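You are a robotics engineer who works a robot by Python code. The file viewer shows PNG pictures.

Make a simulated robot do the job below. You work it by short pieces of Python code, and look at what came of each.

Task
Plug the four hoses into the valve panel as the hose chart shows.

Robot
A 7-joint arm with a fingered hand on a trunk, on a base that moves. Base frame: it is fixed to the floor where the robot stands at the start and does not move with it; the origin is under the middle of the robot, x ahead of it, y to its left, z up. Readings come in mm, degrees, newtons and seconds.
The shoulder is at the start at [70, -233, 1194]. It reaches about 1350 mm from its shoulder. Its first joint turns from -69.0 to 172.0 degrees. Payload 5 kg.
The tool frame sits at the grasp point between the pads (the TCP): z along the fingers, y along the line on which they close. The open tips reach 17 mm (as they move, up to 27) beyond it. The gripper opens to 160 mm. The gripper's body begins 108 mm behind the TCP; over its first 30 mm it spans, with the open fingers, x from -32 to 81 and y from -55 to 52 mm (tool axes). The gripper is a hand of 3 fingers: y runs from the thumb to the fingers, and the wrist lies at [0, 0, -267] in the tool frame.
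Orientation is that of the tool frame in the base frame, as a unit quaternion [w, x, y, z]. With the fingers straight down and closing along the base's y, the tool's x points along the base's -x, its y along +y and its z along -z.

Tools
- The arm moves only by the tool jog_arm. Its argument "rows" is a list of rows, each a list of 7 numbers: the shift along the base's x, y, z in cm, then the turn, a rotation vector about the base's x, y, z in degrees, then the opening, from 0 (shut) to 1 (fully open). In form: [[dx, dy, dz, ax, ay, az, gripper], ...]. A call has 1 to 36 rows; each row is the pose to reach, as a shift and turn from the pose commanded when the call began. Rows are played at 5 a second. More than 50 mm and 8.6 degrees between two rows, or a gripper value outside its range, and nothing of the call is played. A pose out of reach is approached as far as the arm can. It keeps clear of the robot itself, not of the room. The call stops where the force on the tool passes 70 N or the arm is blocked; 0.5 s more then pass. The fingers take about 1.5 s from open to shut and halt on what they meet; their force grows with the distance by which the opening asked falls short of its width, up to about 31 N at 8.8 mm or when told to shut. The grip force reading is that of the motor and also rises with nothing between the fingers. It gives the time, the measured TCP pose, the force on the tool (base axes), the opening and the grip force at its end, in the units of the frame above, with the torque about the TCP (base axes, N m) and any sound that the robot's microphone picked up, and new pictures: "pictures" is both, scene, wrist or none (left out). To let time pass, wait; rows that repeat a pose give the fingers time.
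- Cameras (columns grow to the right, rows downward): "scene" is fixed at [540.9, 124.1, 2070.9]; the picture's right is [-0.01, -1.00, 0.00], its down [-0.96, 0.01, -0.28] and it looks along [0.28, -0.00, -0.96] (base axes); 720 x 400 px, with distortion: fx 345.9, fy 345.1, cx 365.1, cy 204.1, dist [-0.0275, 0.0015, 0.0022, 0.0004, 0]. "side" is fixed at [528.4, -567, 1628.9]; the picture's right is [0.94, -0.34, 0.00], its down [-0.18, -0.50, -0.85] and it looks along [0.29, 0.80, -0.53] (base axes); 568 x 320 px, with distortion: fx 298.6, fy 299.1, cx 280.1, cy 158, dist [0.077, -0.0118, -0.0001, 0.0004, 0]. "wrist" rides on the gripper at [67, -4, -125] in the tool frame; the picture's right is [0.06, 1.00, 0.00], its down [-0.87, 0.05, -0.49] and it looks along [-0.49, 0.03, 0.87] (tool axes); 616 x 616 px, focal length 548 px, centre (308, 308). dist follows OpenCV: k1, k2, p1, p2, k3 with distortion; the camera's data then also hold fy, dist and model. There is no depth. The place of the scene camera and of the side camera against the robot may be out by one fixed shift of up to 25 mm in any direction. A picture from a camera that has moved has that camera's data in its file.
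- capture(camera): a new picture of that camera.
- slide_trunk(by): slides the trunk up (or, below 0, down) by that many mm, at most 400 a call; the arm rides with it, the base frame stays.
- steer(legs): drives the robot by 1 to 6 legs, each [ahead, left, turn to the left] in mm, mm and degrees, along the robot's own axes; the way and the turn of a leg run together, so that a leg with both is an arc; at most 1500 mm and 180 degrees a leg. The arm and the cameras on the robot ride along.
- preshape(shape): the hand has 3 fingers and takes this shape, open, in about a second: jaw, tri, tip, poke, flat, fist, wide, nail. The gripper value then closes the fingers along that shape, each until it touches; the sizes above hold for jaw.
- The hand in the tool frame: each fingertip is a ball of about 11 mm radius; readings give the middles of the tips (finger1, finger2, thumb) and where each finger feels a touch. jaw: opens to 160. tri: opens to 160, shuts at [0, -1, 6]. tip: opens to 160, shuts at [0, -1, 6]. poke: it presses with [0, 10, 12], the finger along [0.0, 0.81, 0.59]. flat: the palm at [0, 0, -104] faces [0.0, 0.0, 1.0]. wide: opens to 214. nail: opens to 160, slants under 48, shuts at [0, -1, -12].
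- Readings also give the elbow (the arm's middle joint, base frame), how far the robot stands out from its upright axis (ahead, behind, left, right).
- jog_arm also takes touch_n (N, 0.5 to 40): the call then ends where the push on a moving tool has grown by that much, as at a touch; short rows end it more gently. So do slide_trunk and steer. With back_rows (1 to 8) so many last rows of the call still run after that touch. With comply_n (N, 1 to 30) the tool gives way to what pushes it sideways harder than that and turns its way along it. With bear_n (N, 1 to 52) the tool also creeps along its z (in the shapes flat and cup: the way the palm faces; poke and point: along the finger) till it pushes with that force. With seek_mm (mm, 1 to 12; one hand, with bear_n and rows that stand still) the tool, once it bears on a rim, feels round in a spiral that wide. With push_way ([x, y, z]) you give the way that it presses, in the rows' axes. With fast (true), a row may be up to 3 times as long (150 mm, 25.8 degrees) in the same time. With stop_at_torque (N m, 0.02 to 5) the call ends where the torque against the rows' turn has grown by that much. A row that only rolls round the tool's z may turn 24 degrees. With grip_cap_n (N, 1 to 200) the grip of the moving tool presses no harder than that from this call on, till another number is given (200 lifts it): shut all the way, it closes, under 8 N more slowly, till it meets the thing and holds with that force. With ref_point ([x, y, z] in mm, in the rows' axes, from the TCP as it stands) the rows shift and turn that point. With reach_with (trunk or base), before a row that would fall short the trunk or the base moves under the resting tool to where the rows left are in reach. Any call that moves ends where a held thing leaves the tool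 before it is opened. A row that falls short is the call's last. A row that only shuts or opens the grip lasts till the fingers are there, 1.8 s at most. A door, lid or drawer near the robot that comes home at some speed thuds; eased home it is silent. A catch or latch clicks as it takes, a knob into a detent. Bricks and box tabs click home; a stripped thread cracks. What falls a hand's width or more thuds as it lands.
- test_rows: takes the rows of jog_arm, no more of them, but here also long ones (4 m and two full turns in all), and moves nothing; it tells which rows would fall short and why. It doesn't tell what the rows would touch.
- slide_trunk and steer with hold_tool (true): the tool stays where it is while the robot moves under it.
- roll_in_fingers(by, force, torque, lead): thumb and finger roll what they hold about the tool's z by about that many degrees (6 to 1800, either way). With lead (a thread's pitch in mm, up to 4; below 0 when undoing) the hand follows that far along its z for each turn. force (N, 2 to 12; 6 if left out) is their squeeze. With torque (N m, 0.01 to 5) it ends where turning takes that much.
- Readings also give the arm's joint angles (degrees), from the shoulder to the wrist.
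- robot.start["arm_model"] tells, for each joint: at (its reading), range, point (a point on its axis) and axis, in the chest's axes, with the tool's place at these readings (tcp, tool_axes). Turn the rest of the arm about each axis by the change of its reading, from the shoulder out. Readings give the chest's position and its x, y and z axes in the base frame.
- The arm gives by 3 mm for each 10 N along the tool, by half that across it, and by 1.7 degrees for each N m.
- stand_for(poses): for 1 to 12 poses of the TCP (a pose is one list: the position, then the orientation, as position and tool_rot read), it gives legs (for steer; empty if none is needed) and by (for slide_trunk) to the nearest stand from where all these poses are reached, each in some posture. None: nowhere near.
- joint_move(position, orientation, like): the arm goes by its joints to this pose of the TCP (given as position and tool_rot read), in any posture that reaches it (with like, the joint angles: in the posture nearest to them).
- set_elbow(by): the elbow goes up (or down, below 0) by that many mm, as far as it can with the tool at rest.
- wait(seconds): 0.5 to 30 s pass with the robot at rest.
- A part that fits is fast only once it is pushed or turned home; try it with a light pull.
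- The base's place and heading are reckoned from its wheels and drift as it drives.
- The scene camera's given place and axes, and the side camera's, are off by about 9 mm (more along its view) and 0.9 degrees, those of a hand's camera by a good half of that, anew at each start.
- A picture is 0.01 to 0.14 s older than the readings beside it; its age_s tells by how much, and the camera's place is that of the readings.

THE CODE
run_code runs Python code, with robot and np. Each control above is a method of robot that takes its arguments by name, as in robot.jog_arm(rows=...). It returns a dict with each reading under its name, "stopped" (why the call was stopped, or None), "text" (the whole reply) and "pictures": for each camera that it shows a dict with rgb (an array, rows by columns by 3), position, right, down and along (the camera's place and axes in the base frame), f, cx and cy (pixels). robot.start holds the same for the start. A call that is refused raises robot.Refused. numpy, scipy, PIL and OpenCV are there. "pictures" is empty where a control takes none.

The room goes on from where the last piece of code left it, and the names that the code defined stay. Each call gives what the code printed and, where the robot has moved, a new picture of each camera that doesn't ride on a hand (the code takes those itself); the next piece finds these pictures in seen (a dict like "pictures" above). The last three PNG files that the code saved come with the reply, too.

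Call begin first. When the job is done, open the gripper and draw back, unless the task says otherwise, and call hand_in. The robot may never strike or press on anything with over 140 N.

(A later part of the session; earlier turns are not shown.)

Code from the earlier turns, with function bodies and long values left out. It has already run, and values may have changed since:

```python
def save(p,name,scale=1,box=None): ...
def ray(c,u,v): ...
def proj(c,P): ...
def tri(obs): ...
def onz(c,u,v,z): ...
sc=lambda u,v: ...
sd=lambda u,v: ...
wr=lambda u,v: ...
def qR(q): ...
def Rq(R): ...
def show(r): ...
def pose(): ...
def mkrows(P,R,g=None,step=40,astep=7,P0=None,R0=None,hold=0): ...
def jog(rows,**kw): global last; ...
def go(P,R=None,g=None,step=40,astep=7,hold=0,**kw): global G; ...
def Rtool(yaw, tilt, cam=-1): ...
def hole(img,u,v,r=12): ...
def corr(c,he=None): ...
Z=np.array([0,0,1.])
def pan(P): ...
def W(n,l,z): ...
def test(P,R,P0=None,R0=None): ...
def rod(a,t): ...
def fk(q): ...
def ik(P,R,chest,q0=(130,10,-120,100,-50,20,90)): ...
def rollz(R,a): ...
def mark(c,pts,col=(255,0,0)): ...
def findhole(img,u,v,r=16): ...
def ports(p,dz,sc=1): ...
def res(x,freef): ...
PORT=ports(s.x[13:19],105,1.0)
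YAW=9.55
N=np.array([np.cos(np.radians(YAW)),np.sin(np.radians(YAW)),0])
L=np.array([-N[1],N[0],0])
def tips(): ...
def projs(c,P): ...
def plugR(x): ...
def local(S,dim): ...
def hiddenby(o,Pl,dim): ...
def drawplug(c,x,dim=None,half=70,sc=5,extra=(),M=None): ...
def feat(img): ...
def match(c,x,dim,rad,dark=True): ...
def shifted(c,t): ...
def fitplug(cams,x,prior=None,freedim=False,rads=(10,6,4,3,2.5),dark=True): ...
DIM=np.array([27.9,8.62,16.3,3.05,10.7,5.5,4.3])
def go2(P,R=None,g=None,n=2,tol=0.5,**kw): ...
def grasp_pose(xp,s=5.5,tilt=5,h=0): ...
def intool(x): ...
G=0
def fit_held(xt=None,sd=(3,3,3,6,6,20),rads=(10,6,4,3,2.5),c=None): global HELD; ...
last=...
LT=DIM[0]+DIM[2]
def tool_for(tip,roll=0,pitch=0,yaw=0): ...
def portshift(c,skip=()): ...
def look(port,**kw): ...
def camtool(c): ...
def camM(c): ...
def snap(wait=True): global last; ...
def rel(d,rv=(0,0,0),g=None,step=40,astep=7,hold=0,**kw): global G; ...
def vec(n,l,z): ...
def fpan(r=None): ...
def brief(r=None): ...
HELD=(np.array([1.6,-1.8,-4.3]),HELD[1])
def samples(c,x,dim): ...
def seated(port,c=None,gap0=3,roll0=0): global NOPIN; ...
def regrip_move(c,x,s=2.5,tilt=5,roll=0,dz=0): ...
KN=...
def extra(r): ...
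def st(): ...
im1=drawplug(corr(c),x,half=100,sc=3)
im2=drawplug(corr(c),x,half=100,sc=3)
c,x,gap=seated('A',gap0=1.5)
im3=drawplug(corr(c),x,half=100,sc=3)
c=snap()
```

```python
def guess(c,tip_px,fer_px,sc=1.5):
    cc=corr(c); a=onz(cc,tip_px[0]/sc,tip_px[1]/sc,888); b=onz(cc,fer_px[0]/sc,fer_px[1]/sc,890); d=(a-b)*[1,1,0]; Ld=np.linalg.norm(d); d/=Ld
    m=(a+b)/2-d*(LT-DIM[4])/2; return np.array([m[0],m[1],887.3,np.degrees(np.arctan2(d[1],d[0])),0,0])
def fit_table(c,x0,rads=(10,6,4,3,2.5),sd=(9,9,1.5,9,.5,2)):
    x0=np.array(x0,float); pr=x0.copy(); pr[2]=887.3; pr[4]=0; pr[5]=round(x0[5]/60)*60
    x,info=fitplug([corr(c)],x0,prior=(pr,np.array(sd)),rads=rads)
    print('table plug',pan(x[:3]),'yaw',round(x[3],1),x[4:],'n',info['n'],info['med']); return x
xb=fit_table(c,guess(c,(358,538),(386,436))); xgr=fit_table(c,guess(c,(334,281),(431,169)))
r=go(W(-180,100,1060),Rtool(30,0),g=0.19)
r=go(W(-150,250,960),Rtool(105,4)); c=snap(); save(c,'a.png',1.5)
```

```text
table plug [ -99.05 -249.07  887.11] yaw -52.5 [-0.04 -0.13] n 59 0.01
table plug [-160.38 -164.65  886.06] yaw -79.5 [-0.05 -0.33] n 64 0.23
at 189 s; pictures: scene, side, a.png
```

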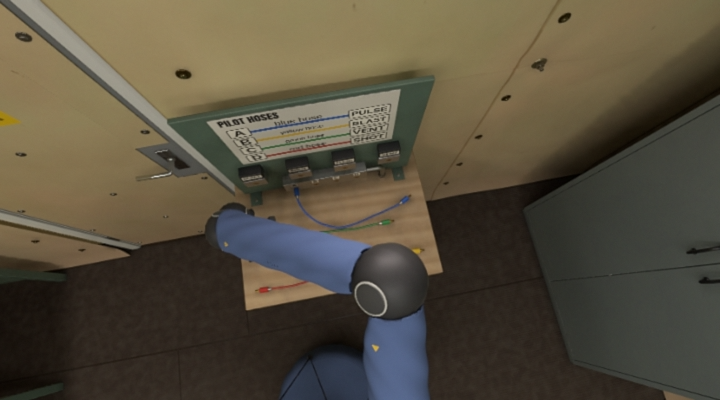

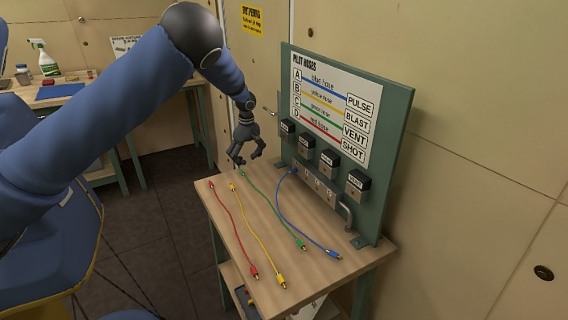

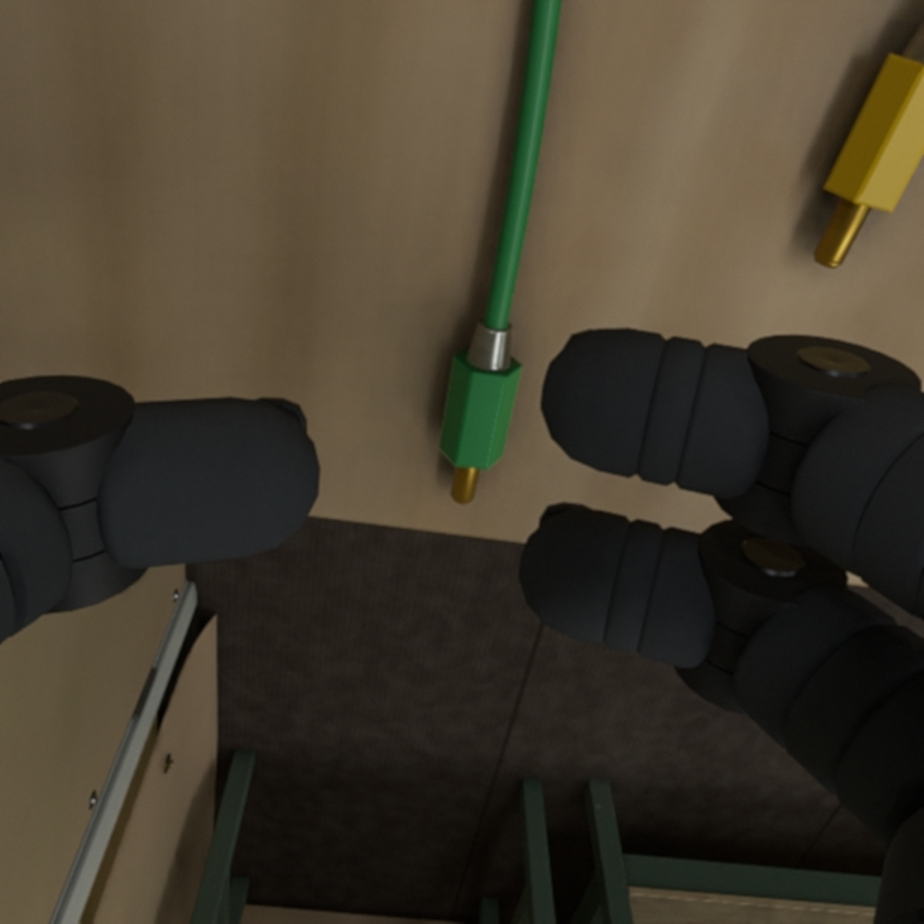

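```python
def to_grasp(c,x,h,s=3.0,tilt=4,**kw):
    R=Rtool(x[3],tilt); d=np.array([np.cos(np.radians(x[3])),np.sin(np.radians(x[3])),0])
    P=x[:3]+d*s+Z*h-R.apply([0,-1.3,-7.3])
    return rel(P-c['P'],(R*c['R'].inv()).as_rotvec(degrees=True),**kw)
def xtool(c,x): return c['R'].inv().apply(x[:3]-c['P']), c['R'].inv()*plugR(x)
def approach(c,x,s=3.0,tilt=4,g=0.185):
    to_grasp(c,x,30,s,tilt,g=g,step=20,hold=1)
    c=snap(); x=fit_table(c,x)
    to_grasp(c,x,6,s,tilt,step=8,hold=1,touch_n=3)
    c=snap(); x=fit_table(c,x)
    to_grasp(c,x,4,s,tilt,step=8,hold=1,touch_n=3)
    r=rel([0,0,-9],step=1,touch_n=2.2); print(r.get('touch'),fpan())
    c=snap(); x=fit_table(c,x); p,R=xtool(c,x); print('in tool',p,R.apply([1,0,0]))
    return c,x
def pinch(c,x,cap=10):
    global HELD,G
    HELD=xtool(c,x); G=0
    jog([[0,0,0,0,0,0,0]]*4,grip_cap_n=5,bear_n=3); brief()
    jog([[0,0,0,0,0,0,0]]*3,grip_cap_n=cap)
    rel([0,0,25],step=5,hold=3); brief()
    return fit_held()
xg=fit_table(c,guess(c,(463,499),(497,324)))
c,x=approach(c,xg)
save(c,'a.png',1.5)
```

```text
table plug [-166.34  270.72  886.58] yaw 100.5 [ 0.11 -0.52] n 61 0.21
table plug [-166.73  272.3   886.09] yaw 100.6 [ 0.22 -0.09] n 58 0.25
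table plug [-166.33  271.33  886.83] yaw 100.7 [ 0.27 -0.14] n 56 0.24
STOPPED: stopped in row 6: the force on the tool changed by as much as was asked; the commanded pose now lies on the row's line, as far along as the tool got
[[21.1, 19.0, -1.9], None, None] [ 0.71 -0.02  2.7 ]
table plug [-166.76  271.82  887.08] yaw 100.6 [ 0.41 -0.18] n 56 0.24
in tool [ 3.34 -1.31 -6.7 ] [-1.   -0.    0.06]
at 196 s; pictures: scene, side, a.png
```

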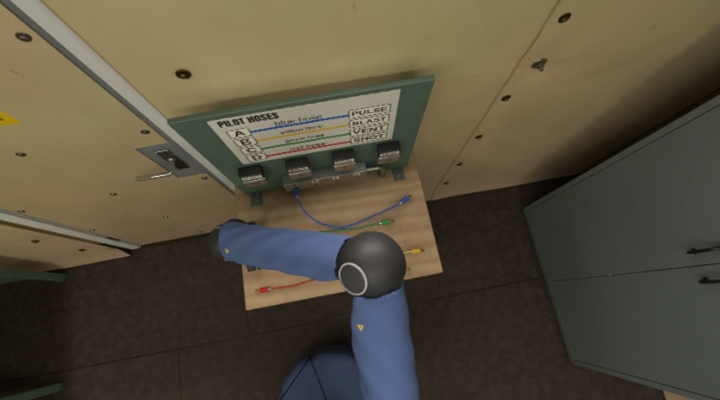

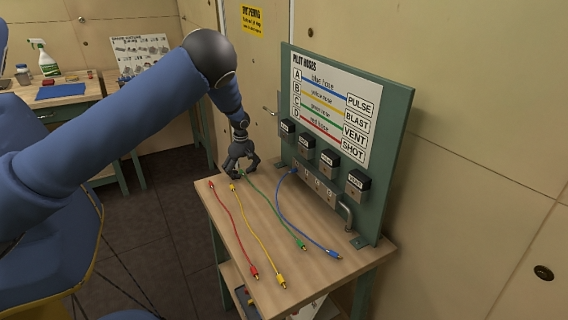

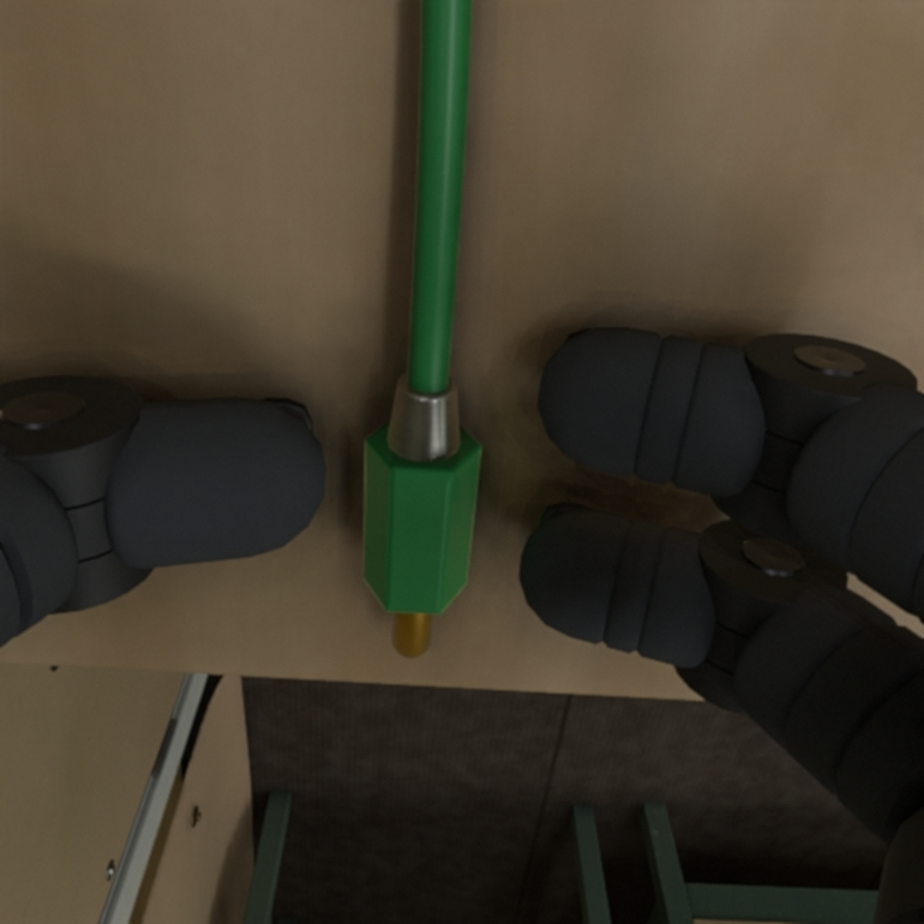

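```python
d=plugR(x).apply([1,0,0])*[1,1,0]
rel([0,0,1.5]); rel(-d*1.2,hold=1); rel([0,0,-4],step=1,touch_n=2.2)
c=snap(); x=fit_table(c,x); print(xtool(c,x)[0])
c,x=pinch(c,x)
save(drawplug(corr(c),x,half=100,sc=4),'b.png')
```

```text
STOPPED: stopped in row 4: the force on the tool changed by as much as was asked; the commanded pose now lies on the row's line, as far along as the tool got
table plug [-165.96  271.12  886.92] yaw 100.5 [ 0.4  -0.03] n 56 0.24
[ 1.83 -1.74 -6.9 ]
pos [-166.6  274.7  879.2] Fnlz [ 0.51 -0.32  2.57] w 10.1 gf 5.0 touch [[12.1, 5.6, -9.2], [-13.8, 7.2, -7.0], [0.1, -10.4, -8.1]] []
pos [-167.9  275.2  903.1] Fnlz [-0.26 -0.13  0.13] w 5.0 gf 9.2 touch [[10.1, 3.7, -4.3], [-12.0, 6.1, -4.4], [-3.6, -8.5, -3.8]] []
plug pan [-166.68  273.14  906.07] yaw 87.1 pitch 3.4 roll -5.5 | tool [ 1.35 -1.02 -2.77] [-1.   -0.07  0.01] | n 36 0.23 [0.18 0.63 0.94 0.3  0.69 3.51]
at 204 s; pictures: scene, side, b.png
```

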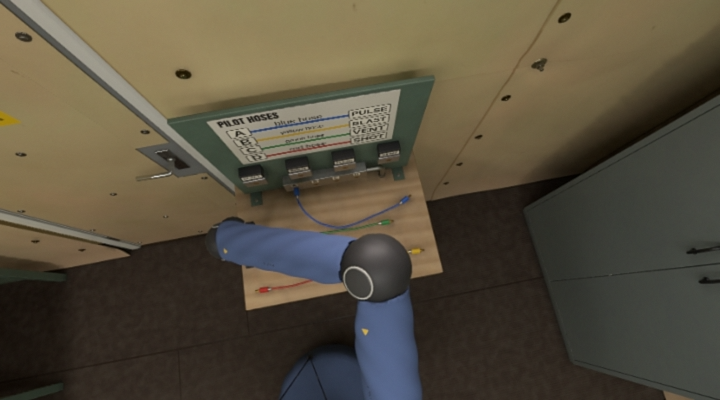

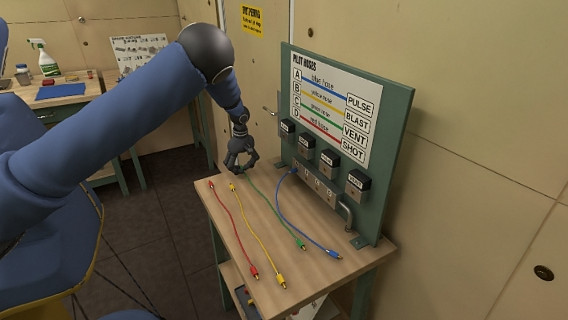

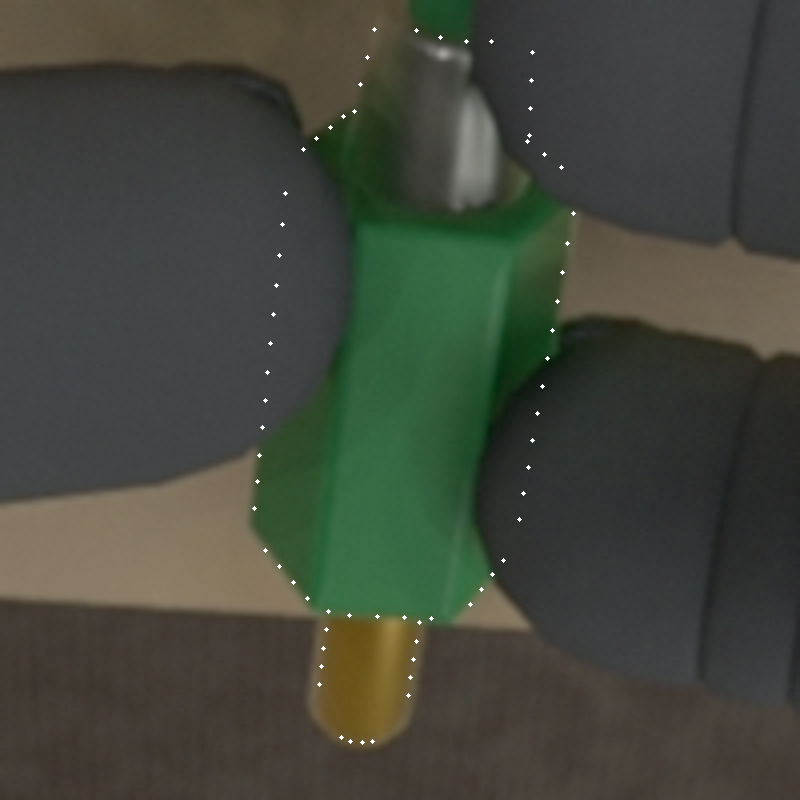

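```python
r=go(W(-170,230,975),Rtool(85,2),step=15,astep=4)
r=go(W(-190,110,990),Rtool(45,2),step=15,astep=4); brief()
r=go(W(-140,10,975),Rtool(15,2),step=15,astep=4); brief()
P,R=tool_for(PORT['C']-N*25,pitch=1.5); r=go(P,R,step=12,astep=4,hold=1); brief()
c,x,t,e=look('C')
save(mark(c,PORT.values()),'a.png',1.5); save(drawplug(corr(c),x,half=100,sc=4),'b.png')
```

```text
pos [-190.6  109.9  989.1] Fnlz [-0.64 -0.2  -0.2 ] w 5.0 gf 9.6 touch [[10.4, 4.0, -3.1], [-12.0, 6.2, -5.4], [-3.9, -8.1, -5.0]] []
pos [-139.5   10.   974.8] Fnlz [ 0.74 -0.43  0.8 ] w 5.0 gf 9.9 touch [[9.7, 3.8, -3.9], [-11.6, 6.4, -4.8], [-4.0, -8.1, -5.7]] []
pos [-68.  -33.1 949.7] Fnlz [ 0.   0.  -0.3] w 5.0 gf 10.1 touch [[9.7, 3.5, -3.4], [-11.7, 5.8, -5.4], [-3.4, -8.3, -4.4]] []
plug pan [-68.83 -35.22 951.44] yaw 0.2 pitch 2.1 roll -2.9 | tool [ 1.24 -1.11 -2.42] [-1.   -0.07  0.  ] | n 34 0.2 [0.56 0.19 0.9  0.3  0.67 3.12]
shift [ 0.32 -0.   -0.61] [('B', np.float64(8.69), 30), ('C', np.float64(8.7), 41), ('D', np.float64(8.61), 25)] TIP-port (n,l,z) [-24.97  -0.1    0.62]
at 213 s; pictures: scene, side, a.png, b.png
```

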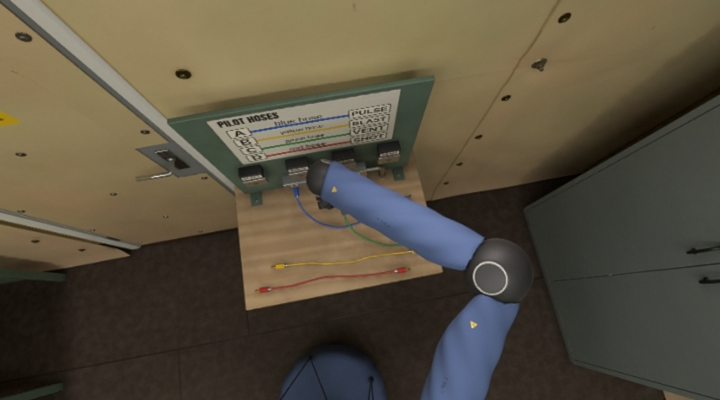

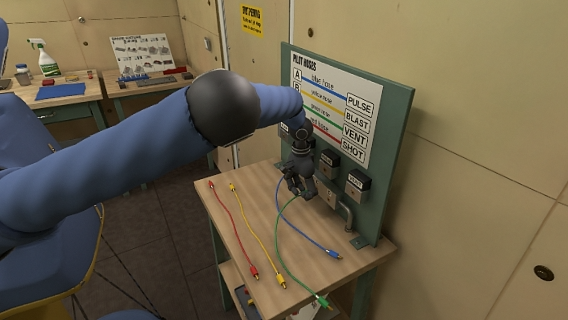

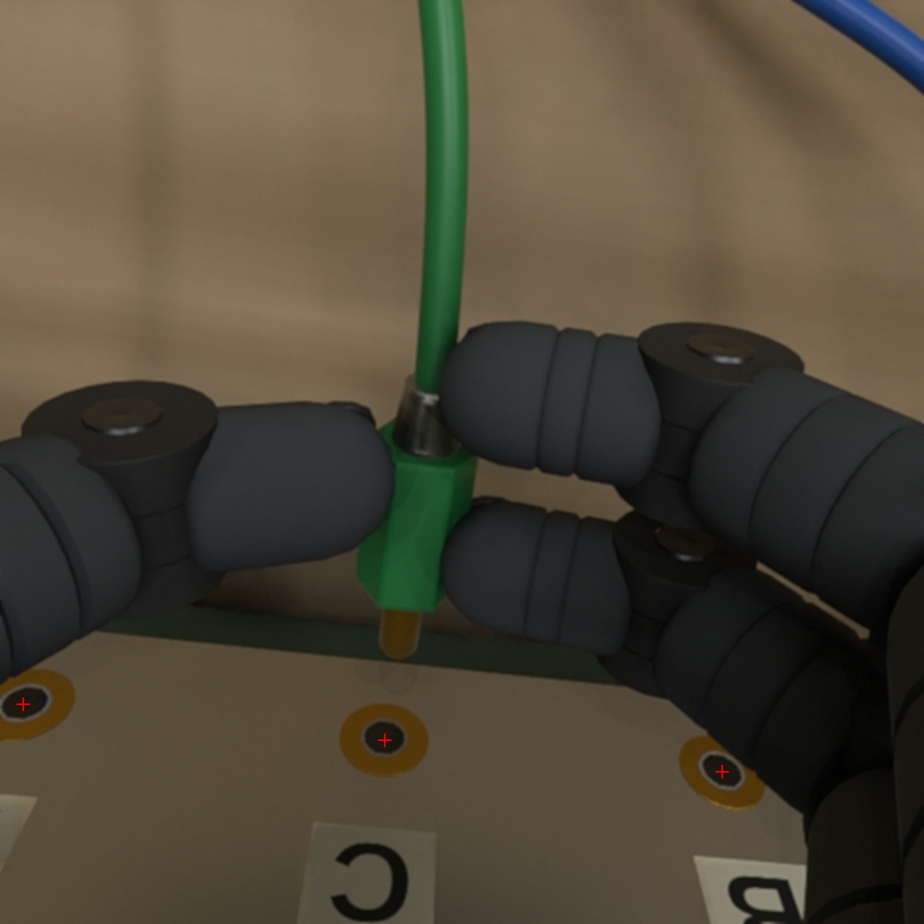

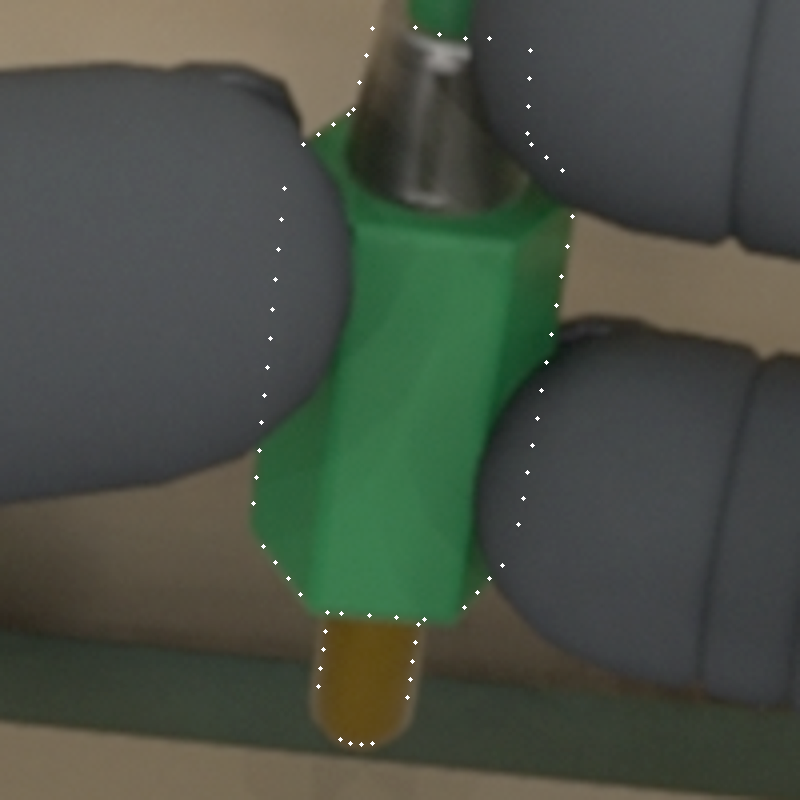

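```python
def tiperr(port):
    c=snap(); t,ob=portshift(c); pt,Rt=HELD; tip=c['P']+c['R'].apply(pt+Rt.apply([LT,0,0])); e=tip-PORT[port]-t
    R=c['R']*Rt; ee=R.as_euler('ZYX',degrees=True); x=np.array([*(c['P']+c['R'].apply(pt)),ee[0],-ee[1],ee[2]])
    print('tip-port',np.array([e@N,e@L,e[2]]),ob); return c,x,t,e
def enter(port,e):
    rel(-e-N*9,step=5,hold=1,touch_n=4)
    c,x,t,e=tiperr(port)
    rel(-e-N*3,step=2,hold=1,touch_n=3)
    c,x,t,e=tiperr(port); im=drawplug(corr(c),x,half=100,sc=3,extra=[PORT[port]+t])
    if np.hypot(e@L,e[2])>.5: rel(vec(0,-(e@L),-e[2]),hold=1)
    r=rel(N*(-(e@N)+5),step=1,touch_n=2.5,hold=1); st()
    c,x,t,e=tiperr(port); save(np.hstack([im,drawplug(corr(c),x,half=100,sc=3,extra=[PORT[port]+t])]),'b.png'); st()
    return c,x,t,e
c,x,t,e=enter('C',e)
```

```text
tip-port [-8.87  0.16  0.17] [('C', np.float64(8.78), 37)]
tip-port [-2.7  -0.27 -0.31] [('C', np.float64(8.77), 36)]
[-38.1 -33.8 947.9] [ 0.43 -0.48 -0.8 ] [0.02, 0.02, 0.0] 10.0 []
tip-port [ 5.01 -0.35 -0.39] [('C', np.float64(8.74), 30)]
[-38.1 -33.8 947.9] [-0.18 -0.03 -1.03] [-0.01, 0.03, 0.0] 9.7 []
at 219 s; pictures: scene, side, b.png
```

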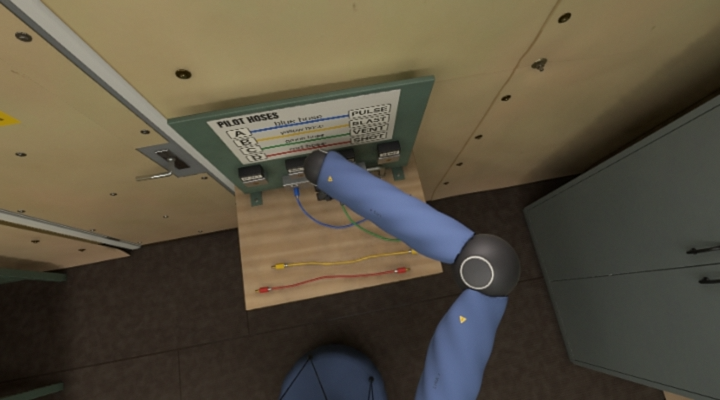

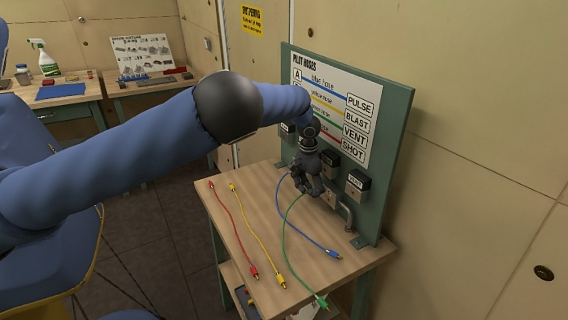

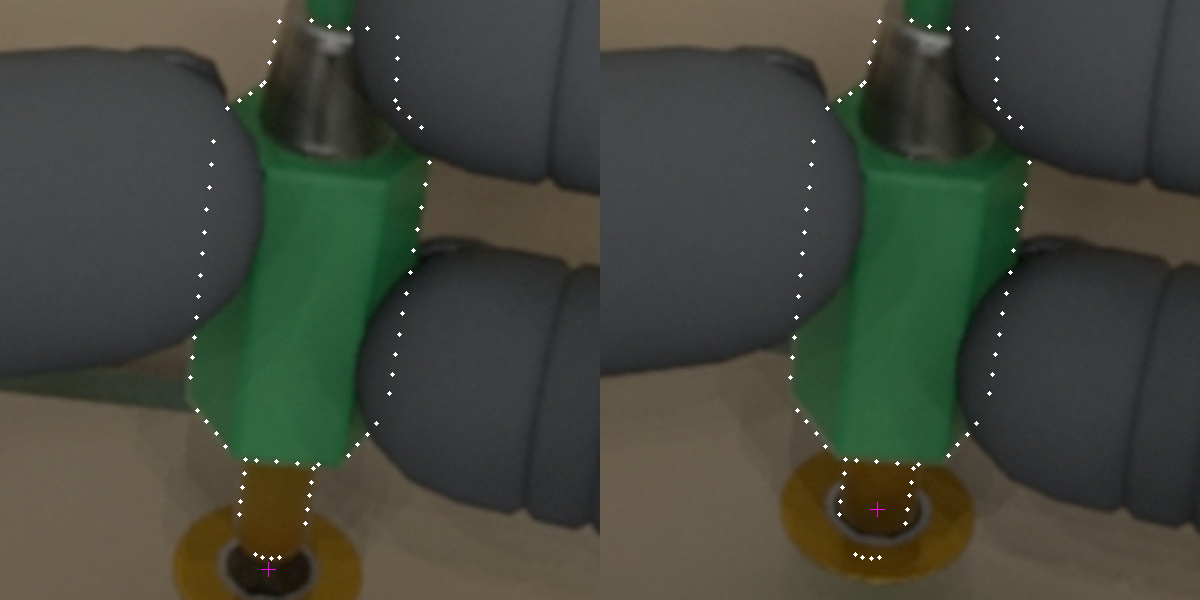

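```python
def to_catch(port):
    for i in range(9):
        r=rel(vec(1.5,0,0),step=0.75,hold=2); st()
        if fpan()[0]<-5.5 or r['stopped']: break
    r=rel(vec(fpan()[0]/3.2,0,0),step=.7,hold=2); st()
    return tiperr(port)
def regrip(port,roll=0,roll0=0,g=0.15,s=2.2):
    rel([0,0,0],g=g,hold=3)
    c,x,gap=seated(port,gap0=4.5,roll0=roll0)
    d,rv=regrip_move(c,x,s=s,roll=roll); print(d,rv); rel(d,rv,step=3,astep=1.5,hold=1,touch_n=5)
    c,x,gap=seated(port,gap0=gap,roll0=x[5]); d,rv=regrip_move(c,x,s=s,roll=roll); print(d,rv)
    if np.linalg.norm(d)<4: rel(d,hold=1)
    im=drawplug(corr(c),x,half=100,sc=3)
    return c,x,gap,im
def snapin(port,roll0=0,g=0.15):
    rel([0,0,0],g=0,hold=3,grip_cap_n=8); brief()
    rel([0,0,0],g=0,hold=4,grip_cap_n=28); brief()
    heard=False
    for i in range(14):
        r=rel(vec(1.3,0,0),step=0.65,hold=2); st(); heard|=any('snap' in l for l in extra(r))
        if r['stopped'] or fpan()[0]<(-15 if heard else -24): break
    c,x,gap=seated(port,gap0=1,roll0=roll0); im1=drawplug(corr(c),x,half=100,sc=3)
    if not heard:
        print('NO SNAP'); rel(vec(fpan()[0]/3.2,0,0),step=.7,hold=2); st(); return im1
    rel(vec(fpan()[0]/3.3,0,0),step=.7,hold=2); st()
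    for i in range(5):
        r=rel(vec(-.9,0,0),step=0.45,hold=2); st()
        if fpan()[0]>4.5: break
    rel(vec(fpan()[0]/3.2,0,0),step=.7,hold=2)
    rel([0,0,0],g=g,hold=3); st()
    c,x,gap=seated(port,gap0=1,roll0=roll0); im2=drawplug(corr(c),x,half=100,sc=3)
    return np.hstack([im1,im2])
c,x,t,e=to_catch('C')
if e@N>10:
    c,x,gap,im=regrip('C'); save(im,'a.png')
    if 3<gap<6.5: save(snapin('C'),'b.png')
```

```text
[-37.4 -34.4 948.7] [-1.14  0.26 -1.49] [-0.01, 0.05, 0.0] 10.4 []
[-36.2 -34.8 948.4] [-4.62 -0.38 -0.56] [-0.03, -0.01, -0.01] 10.4 []
[-34.  -34.6 948.5] [-2.92  0.07 -0.62] [-0.03, -0.02, 0.01] 10.1 []
[-32.2 -34.5 948.4] [-2.48 -0.41 -0.48] [0.0, -0.01, 0.0] 10.6 []
[-31.8 -34.5 948.7] [-3.18  0.37 -0.69] [-0.01, -0.01, 0.05] 10.2 []
[-30.9 -33.5 948.8] [-6.37  0.09 -0.72] [0.02, -0.01, 0.02] 9.5 []
[-31.  -33.4 949. ] [-2.27  0.43 -0.87] [0.0, -0.02, -0.01] 10.1 []
tip-port [12.1  -0.46  0.34] [('C', np.float64(8.77), 24)]
C GAP 5.2 yaw,pitch,roll [ 0.48  1.22 -6.34] n 45 0.23 [('C', np.float64(8.78), 26)]
[ 1.29  0.44 -8.97] [ 1.01 -2.64 -4.07]
C GAP 5.46 yaw,pitch,roll [ 0.71  0.74 -3.03] n 43 0.25 [('C', np.float64(8.77), 26)]
[-1.41  0.13  1.02] [ 0.09 -0.26 -0.05]
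pos [-30.6 -34.3 939.8] Fnlz [-0.22  0.01 -0.01] w 9.7 gf 6.2 touch [[11.9, 2.7, -11.4], [-14.9, 7.4, -9.2], [-0.7, -10.1, -10.6]] []
pos [-30.6 -34.2 940. ] Fnlz [-0.74 -0.11  0.11] w 7.2 gf 28.3 touch [[12.0, 2.9, -12.4], [-14.8, 8.0, -9.2], [0.0, -9.7, -11.1]] []
[-30.5 -34.3 939.7] [-3.44  0.02  0.71] [0.02, -0.05, 0.02] 27.6 []
[-30.4 -34.4 939.5] [-7.06  0.65  1.3 ] [0.06, -0.15, 0.01] 27.5 []
[-29.6 -32.3 940.6] [-9.49 -0.55  0.9 ] [0.02, -0.13, -0.03] 28.2 []
[-29.3 -32.4 940.3] [-9.96  0.08  2.16] [0.03, -0.18, 0.0] 27.3 []
[-28.9 -34.  940.5] [-13.77  -0.98   2.89] [0.02, -0.18, -0.06] 27.9 []
[-25.  -34.5 941. ] [-10.68  -0.35   1.08] [0.0, -0.13, -0.02] 27.7 ['heard: snap']
[-25.3 -34.6 939.8] [-10.95   0.01   1.74] [-0.03, -0.12, 0.02] 27.5 []
[-24.8 -34.3 939.5] [-15.53  -0.77   2.72] [0.01, -0.19, -0.03] 27.3 []
C GAP 2.22 yaw,pitch,roll [ 0.63  0.84 -6.91] n 25 0.29 []
[-25.5 -34.3 939.7] [ 0.79 -0.1   1.68] [-0.01, -0.02, 0.0] 28.1 []
[-25.7 -34.  939.8] [ 5.53 -0.88  1.51] [0.05, 0.03, -0.04] 27.7 []
[-25.4 -34.5 939.4] [0.13 0.06 0.56] [-0.04, -0.01, 0.0] 0.1 []
C GAP 2.14 yaw,pitch,roll [ -0.51   0.65 -11.42] n 44 0.23 []
at 248 s; pictures: scene, side, a.png, b.png
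```

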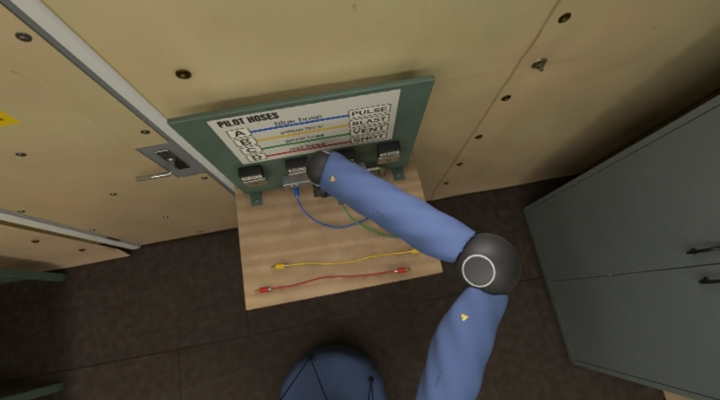

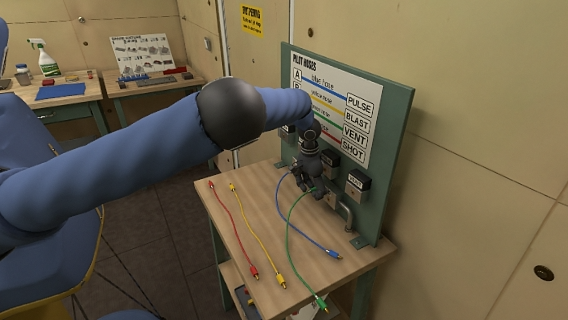

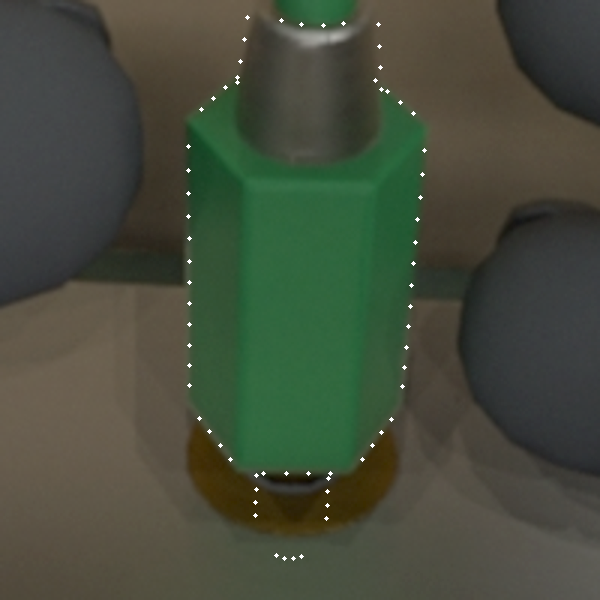

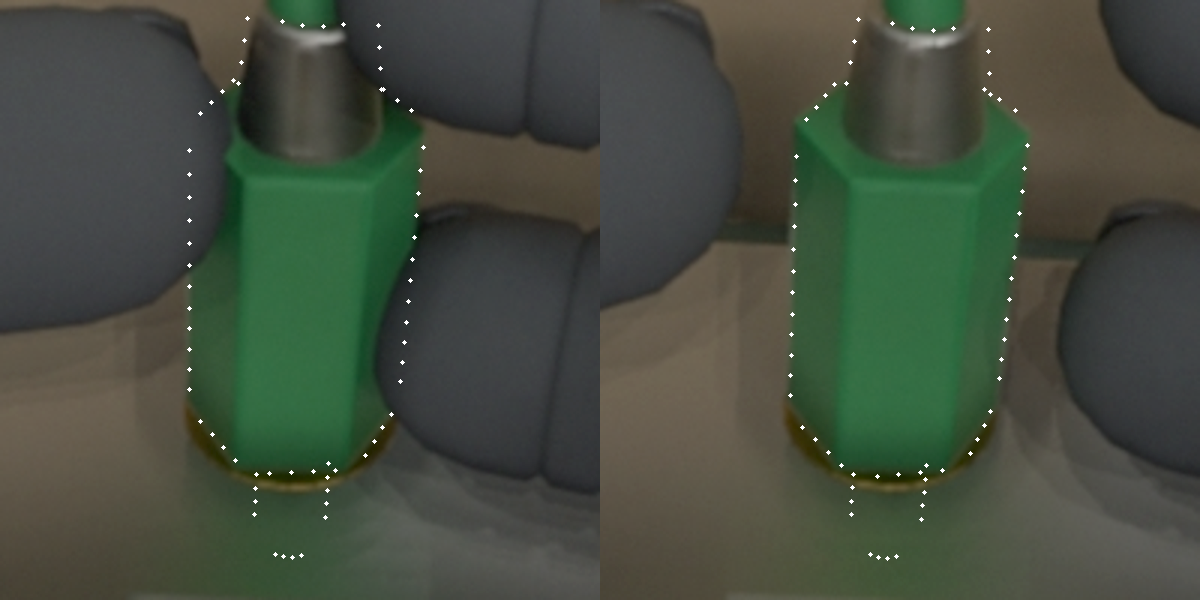

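```python
r=rel(vec(-8,0,30),step=8,touch_n=5); st()
r=go(W(-110,-60,1030),Rtool(YAW,4))
r=go(W(-140,-220,1060),Rtool(-52,0),g=0.6); c=snap(); save(c,'a.png',1.5)
xb=fit_table(c,xb)
```

```text
[-32.7 -32.7 970. ] [ 0.34 -0.36  0.4 ] [-0.01, -0.03, -0.01] 0.1 []
table plug [ -98.81 -248.39  886.71] yaw -52.2 [-0.14 -0.22] n 62 0.24
at 254 s; pictures: scene, side, a.png
```

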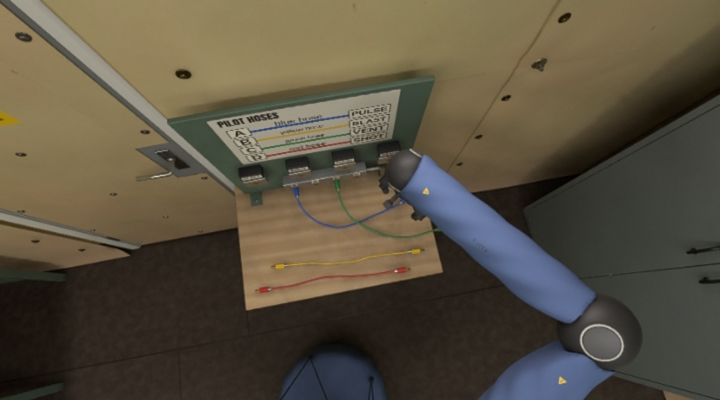

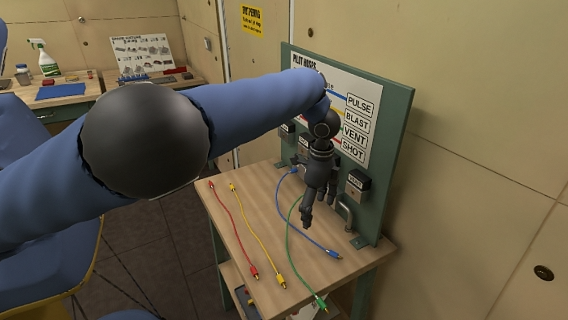

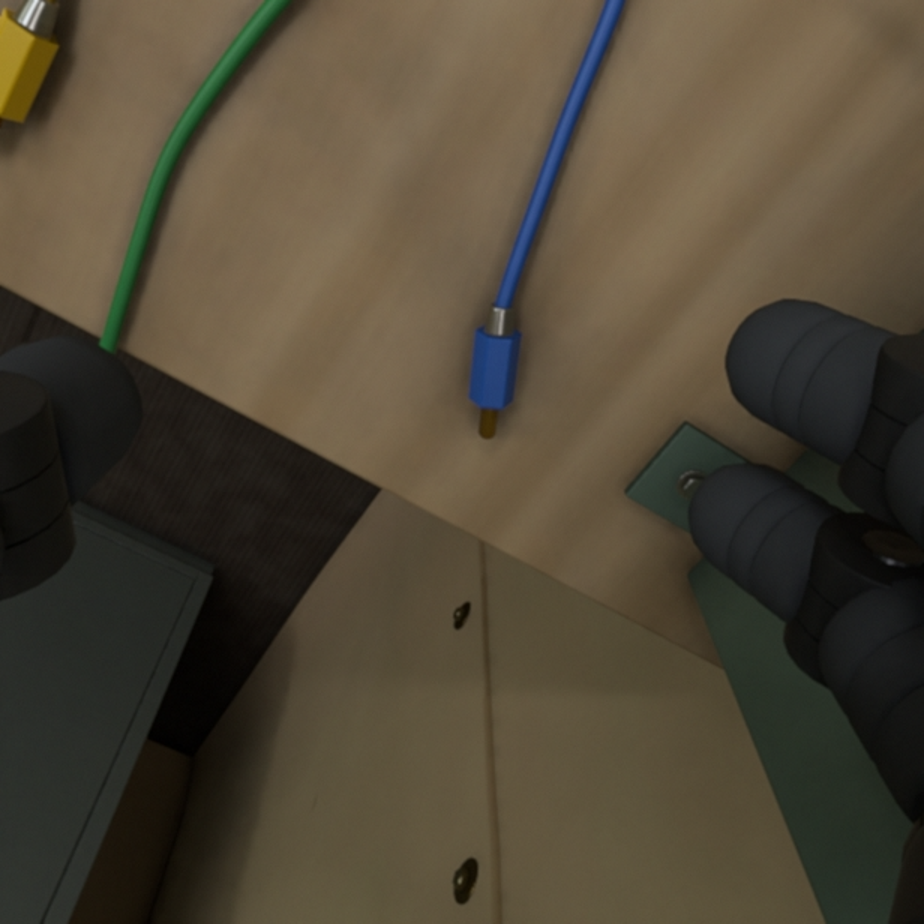

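```python
c,x=approach(c,xb,s=2.6)
save(c,'a.png',1.0)
p=xtool(c,x)[0]
if 1<p[0]<5 and abs(p[1]+1.3)<2 and p[2]<-5:
    c,x=pinch(c,x); save(drawplug(corr(c),x,half=100,sc=4),'b.png')
```

```text
table plug [ -99.22 -247.72  887.64] yaw -52.4 [-0.06 -0.36] n 58 0.22
table plug [ -99.77 -246.64  888.43] yaw -52.1 [-0.11 -0.43] n 56 0.24
STOPPED: stopped in row 8: the force on the tool changed by as much as was asked; the commanded pose now lies on the row's line, as far along as the tool got
None [-0.69 -0.49  0.6 ]
table plug [-100.11 -247.64  888.66] yaw -52.1 [-0.06 -0.45] n 56 0.22
in tool [ 1.96 -1.51 -7.94] [-1.    0.    0.07]
pos [ -97.2 -249.   878.5] Fnlz [-0.26 -0.91  2.89] w 10.2 gf 4.8 touch [[11.3, 5.9, -10.3], [-14.5, 5.6, -6.8], [-0.8, -10.1, -9.2]] []
pos [ -98.7 -248.9  903.8] Fnlz [-0.27  0.12 -0.3 ] w 5.1 gf 9.2 touch [[10.4, 4.2, -7.7], [-12.6, 5.0, -3.8], [-2.9, -7.7, -4.9]] []
plug pan [ -99.18 -248.47  908.64] yaw -66.4 pitch -1.1 roll 3.1 | tool [ 1.25 -1.37 -5.01] [-0.99 -0.08  0.09] | n 30 0.22 [0.48 0.54 1.01 0.33 0.62 3.2 ]
at 268 s; pictures: scene, side, a.png, b.png
```

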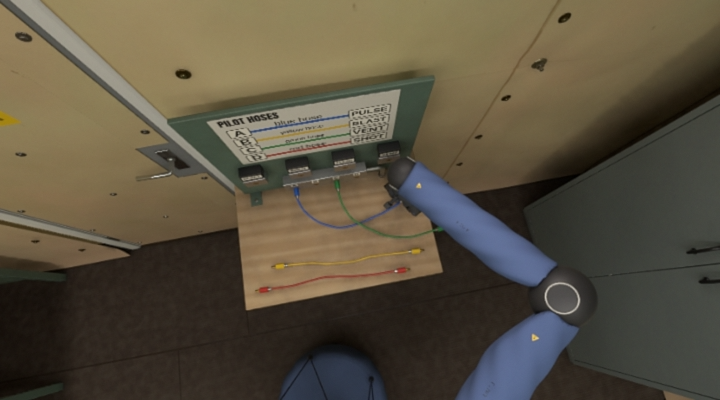

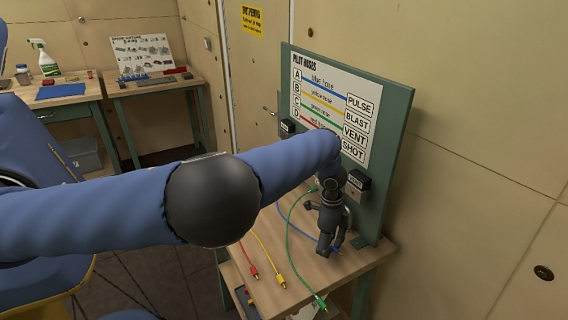

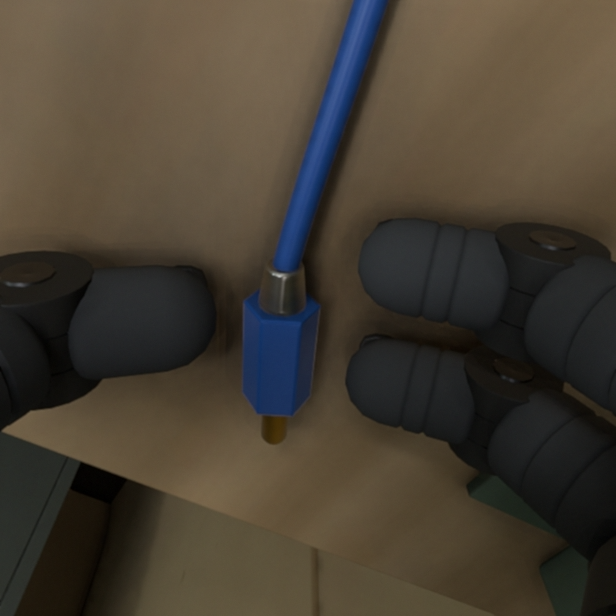

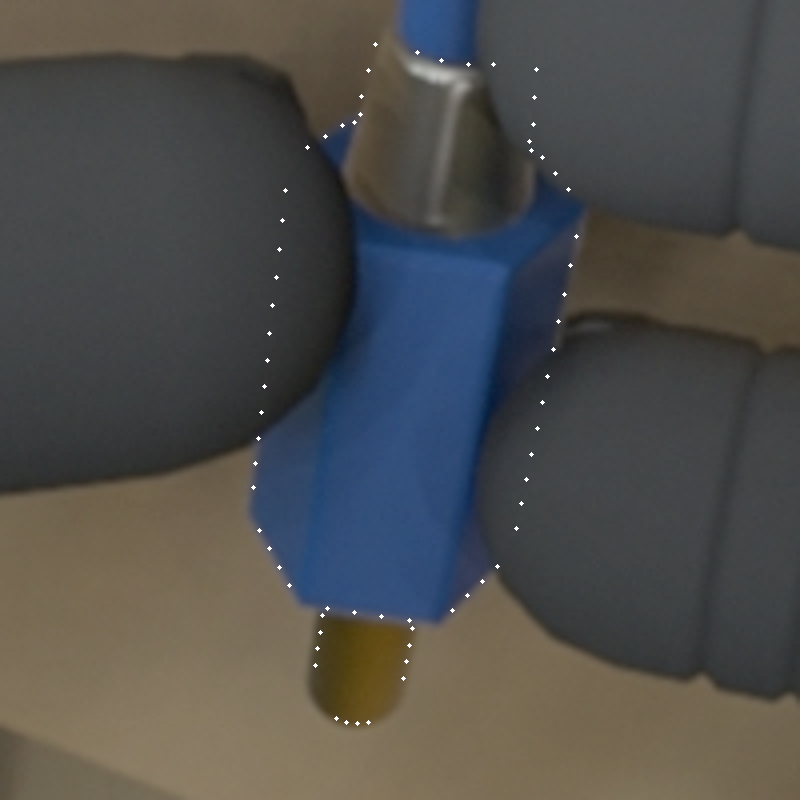

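```python
r=go(W(-115,-215,980),Rtool(-35,4),step=12,astep=4); brief()
r=go(W(-120,-150,1045),Rtool(-10,4),step=12,astep=4); brief()
c,x=fit_held(); save(c,'a.png')
```

```text
pos [-113.9 -215.7  980.4] Fnlz [-0.15  0.33 -0.5 ] w 4.8 gf 9.6 touch [[11.0, 4.4, -5.2], [-12.2, 5.2, -4.9], [-3.3, -8.1, -4.9]] []
pos [-120.3 -148.3 1044.8] Fnlz [-0.05  0.31  0.6 ] w 4.8 gf 9.9 touch [[10.1, 4.4, -4.8], [-11.7, 4.9, -5.6], [-3.8, -8.3, -5.6]] []
plug pan [-121.59 -149.35 1049.75] yaw -25.3 pitch 1.4 roll -1.4 | tool [ 1.1  -1.09 -4.93] [-0.99 -0.1   0.04] | n 28 0.28 [0.63 0.19 0.93 0.33 0.64 3.93]
at 272 s; pictures: scene, side, a.png
```

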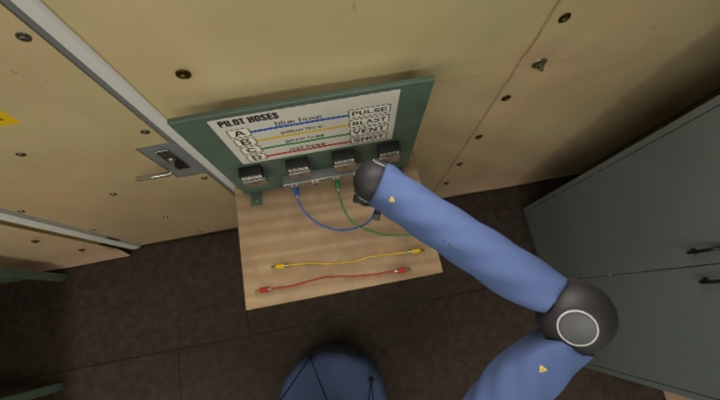

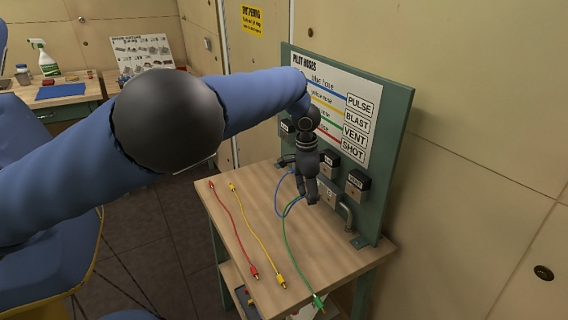

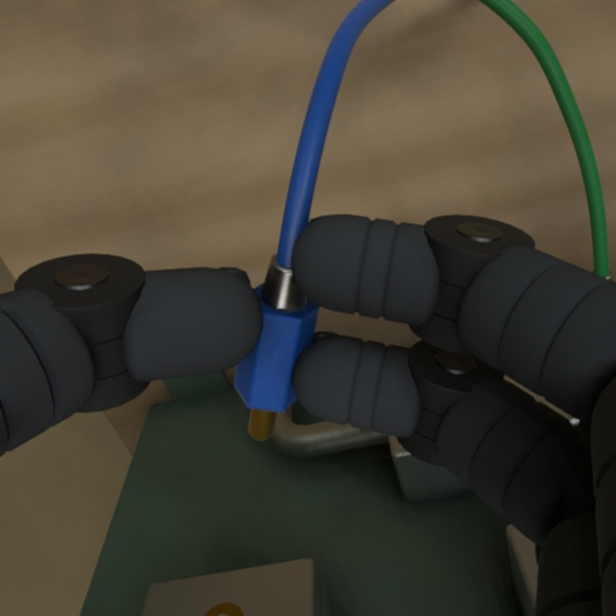

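```python
P,R=tool_for(PORT['PULSE']-N*25,pitch=1.0); r=go(P,R,step=10,astep=3,hold=1); brief()
c,x,t,e=look('PULSE')
save(mark(c,PORT.values()),'a.png',1.5); save(drawplug(corr(c),x,half=100,sc=4),'b.png')
```

```text
pos [ -67.9  -69.5 1052.6] Fnlz [ 0.35  0.25 -0.9 ] w 4.8 gf 10.0 touch [[10.0, 3.9, -5.2], [-12.6, 5.6, -5.0], [-3.6, -8.1, -5.0]] []
plug pan [ -69.5   -70.64 1058.65] yaw -0.2 pitch 0.8 roll -14.3 | tool [ 1.64 -0.69 -5.68] [-0.99 -0.1   0.05] | n 16 0.2 [0.79 0.33 1.2  0.47 0.76 4.48]
shift [ 0.26 -0.19  0.33] [('PULSE', np.float64(8.68), 41)] TIP-port (n,l,z) [-25.56  -0.86   0.81]
at 276 s; pictures: scene, side, a.png, b.png
```

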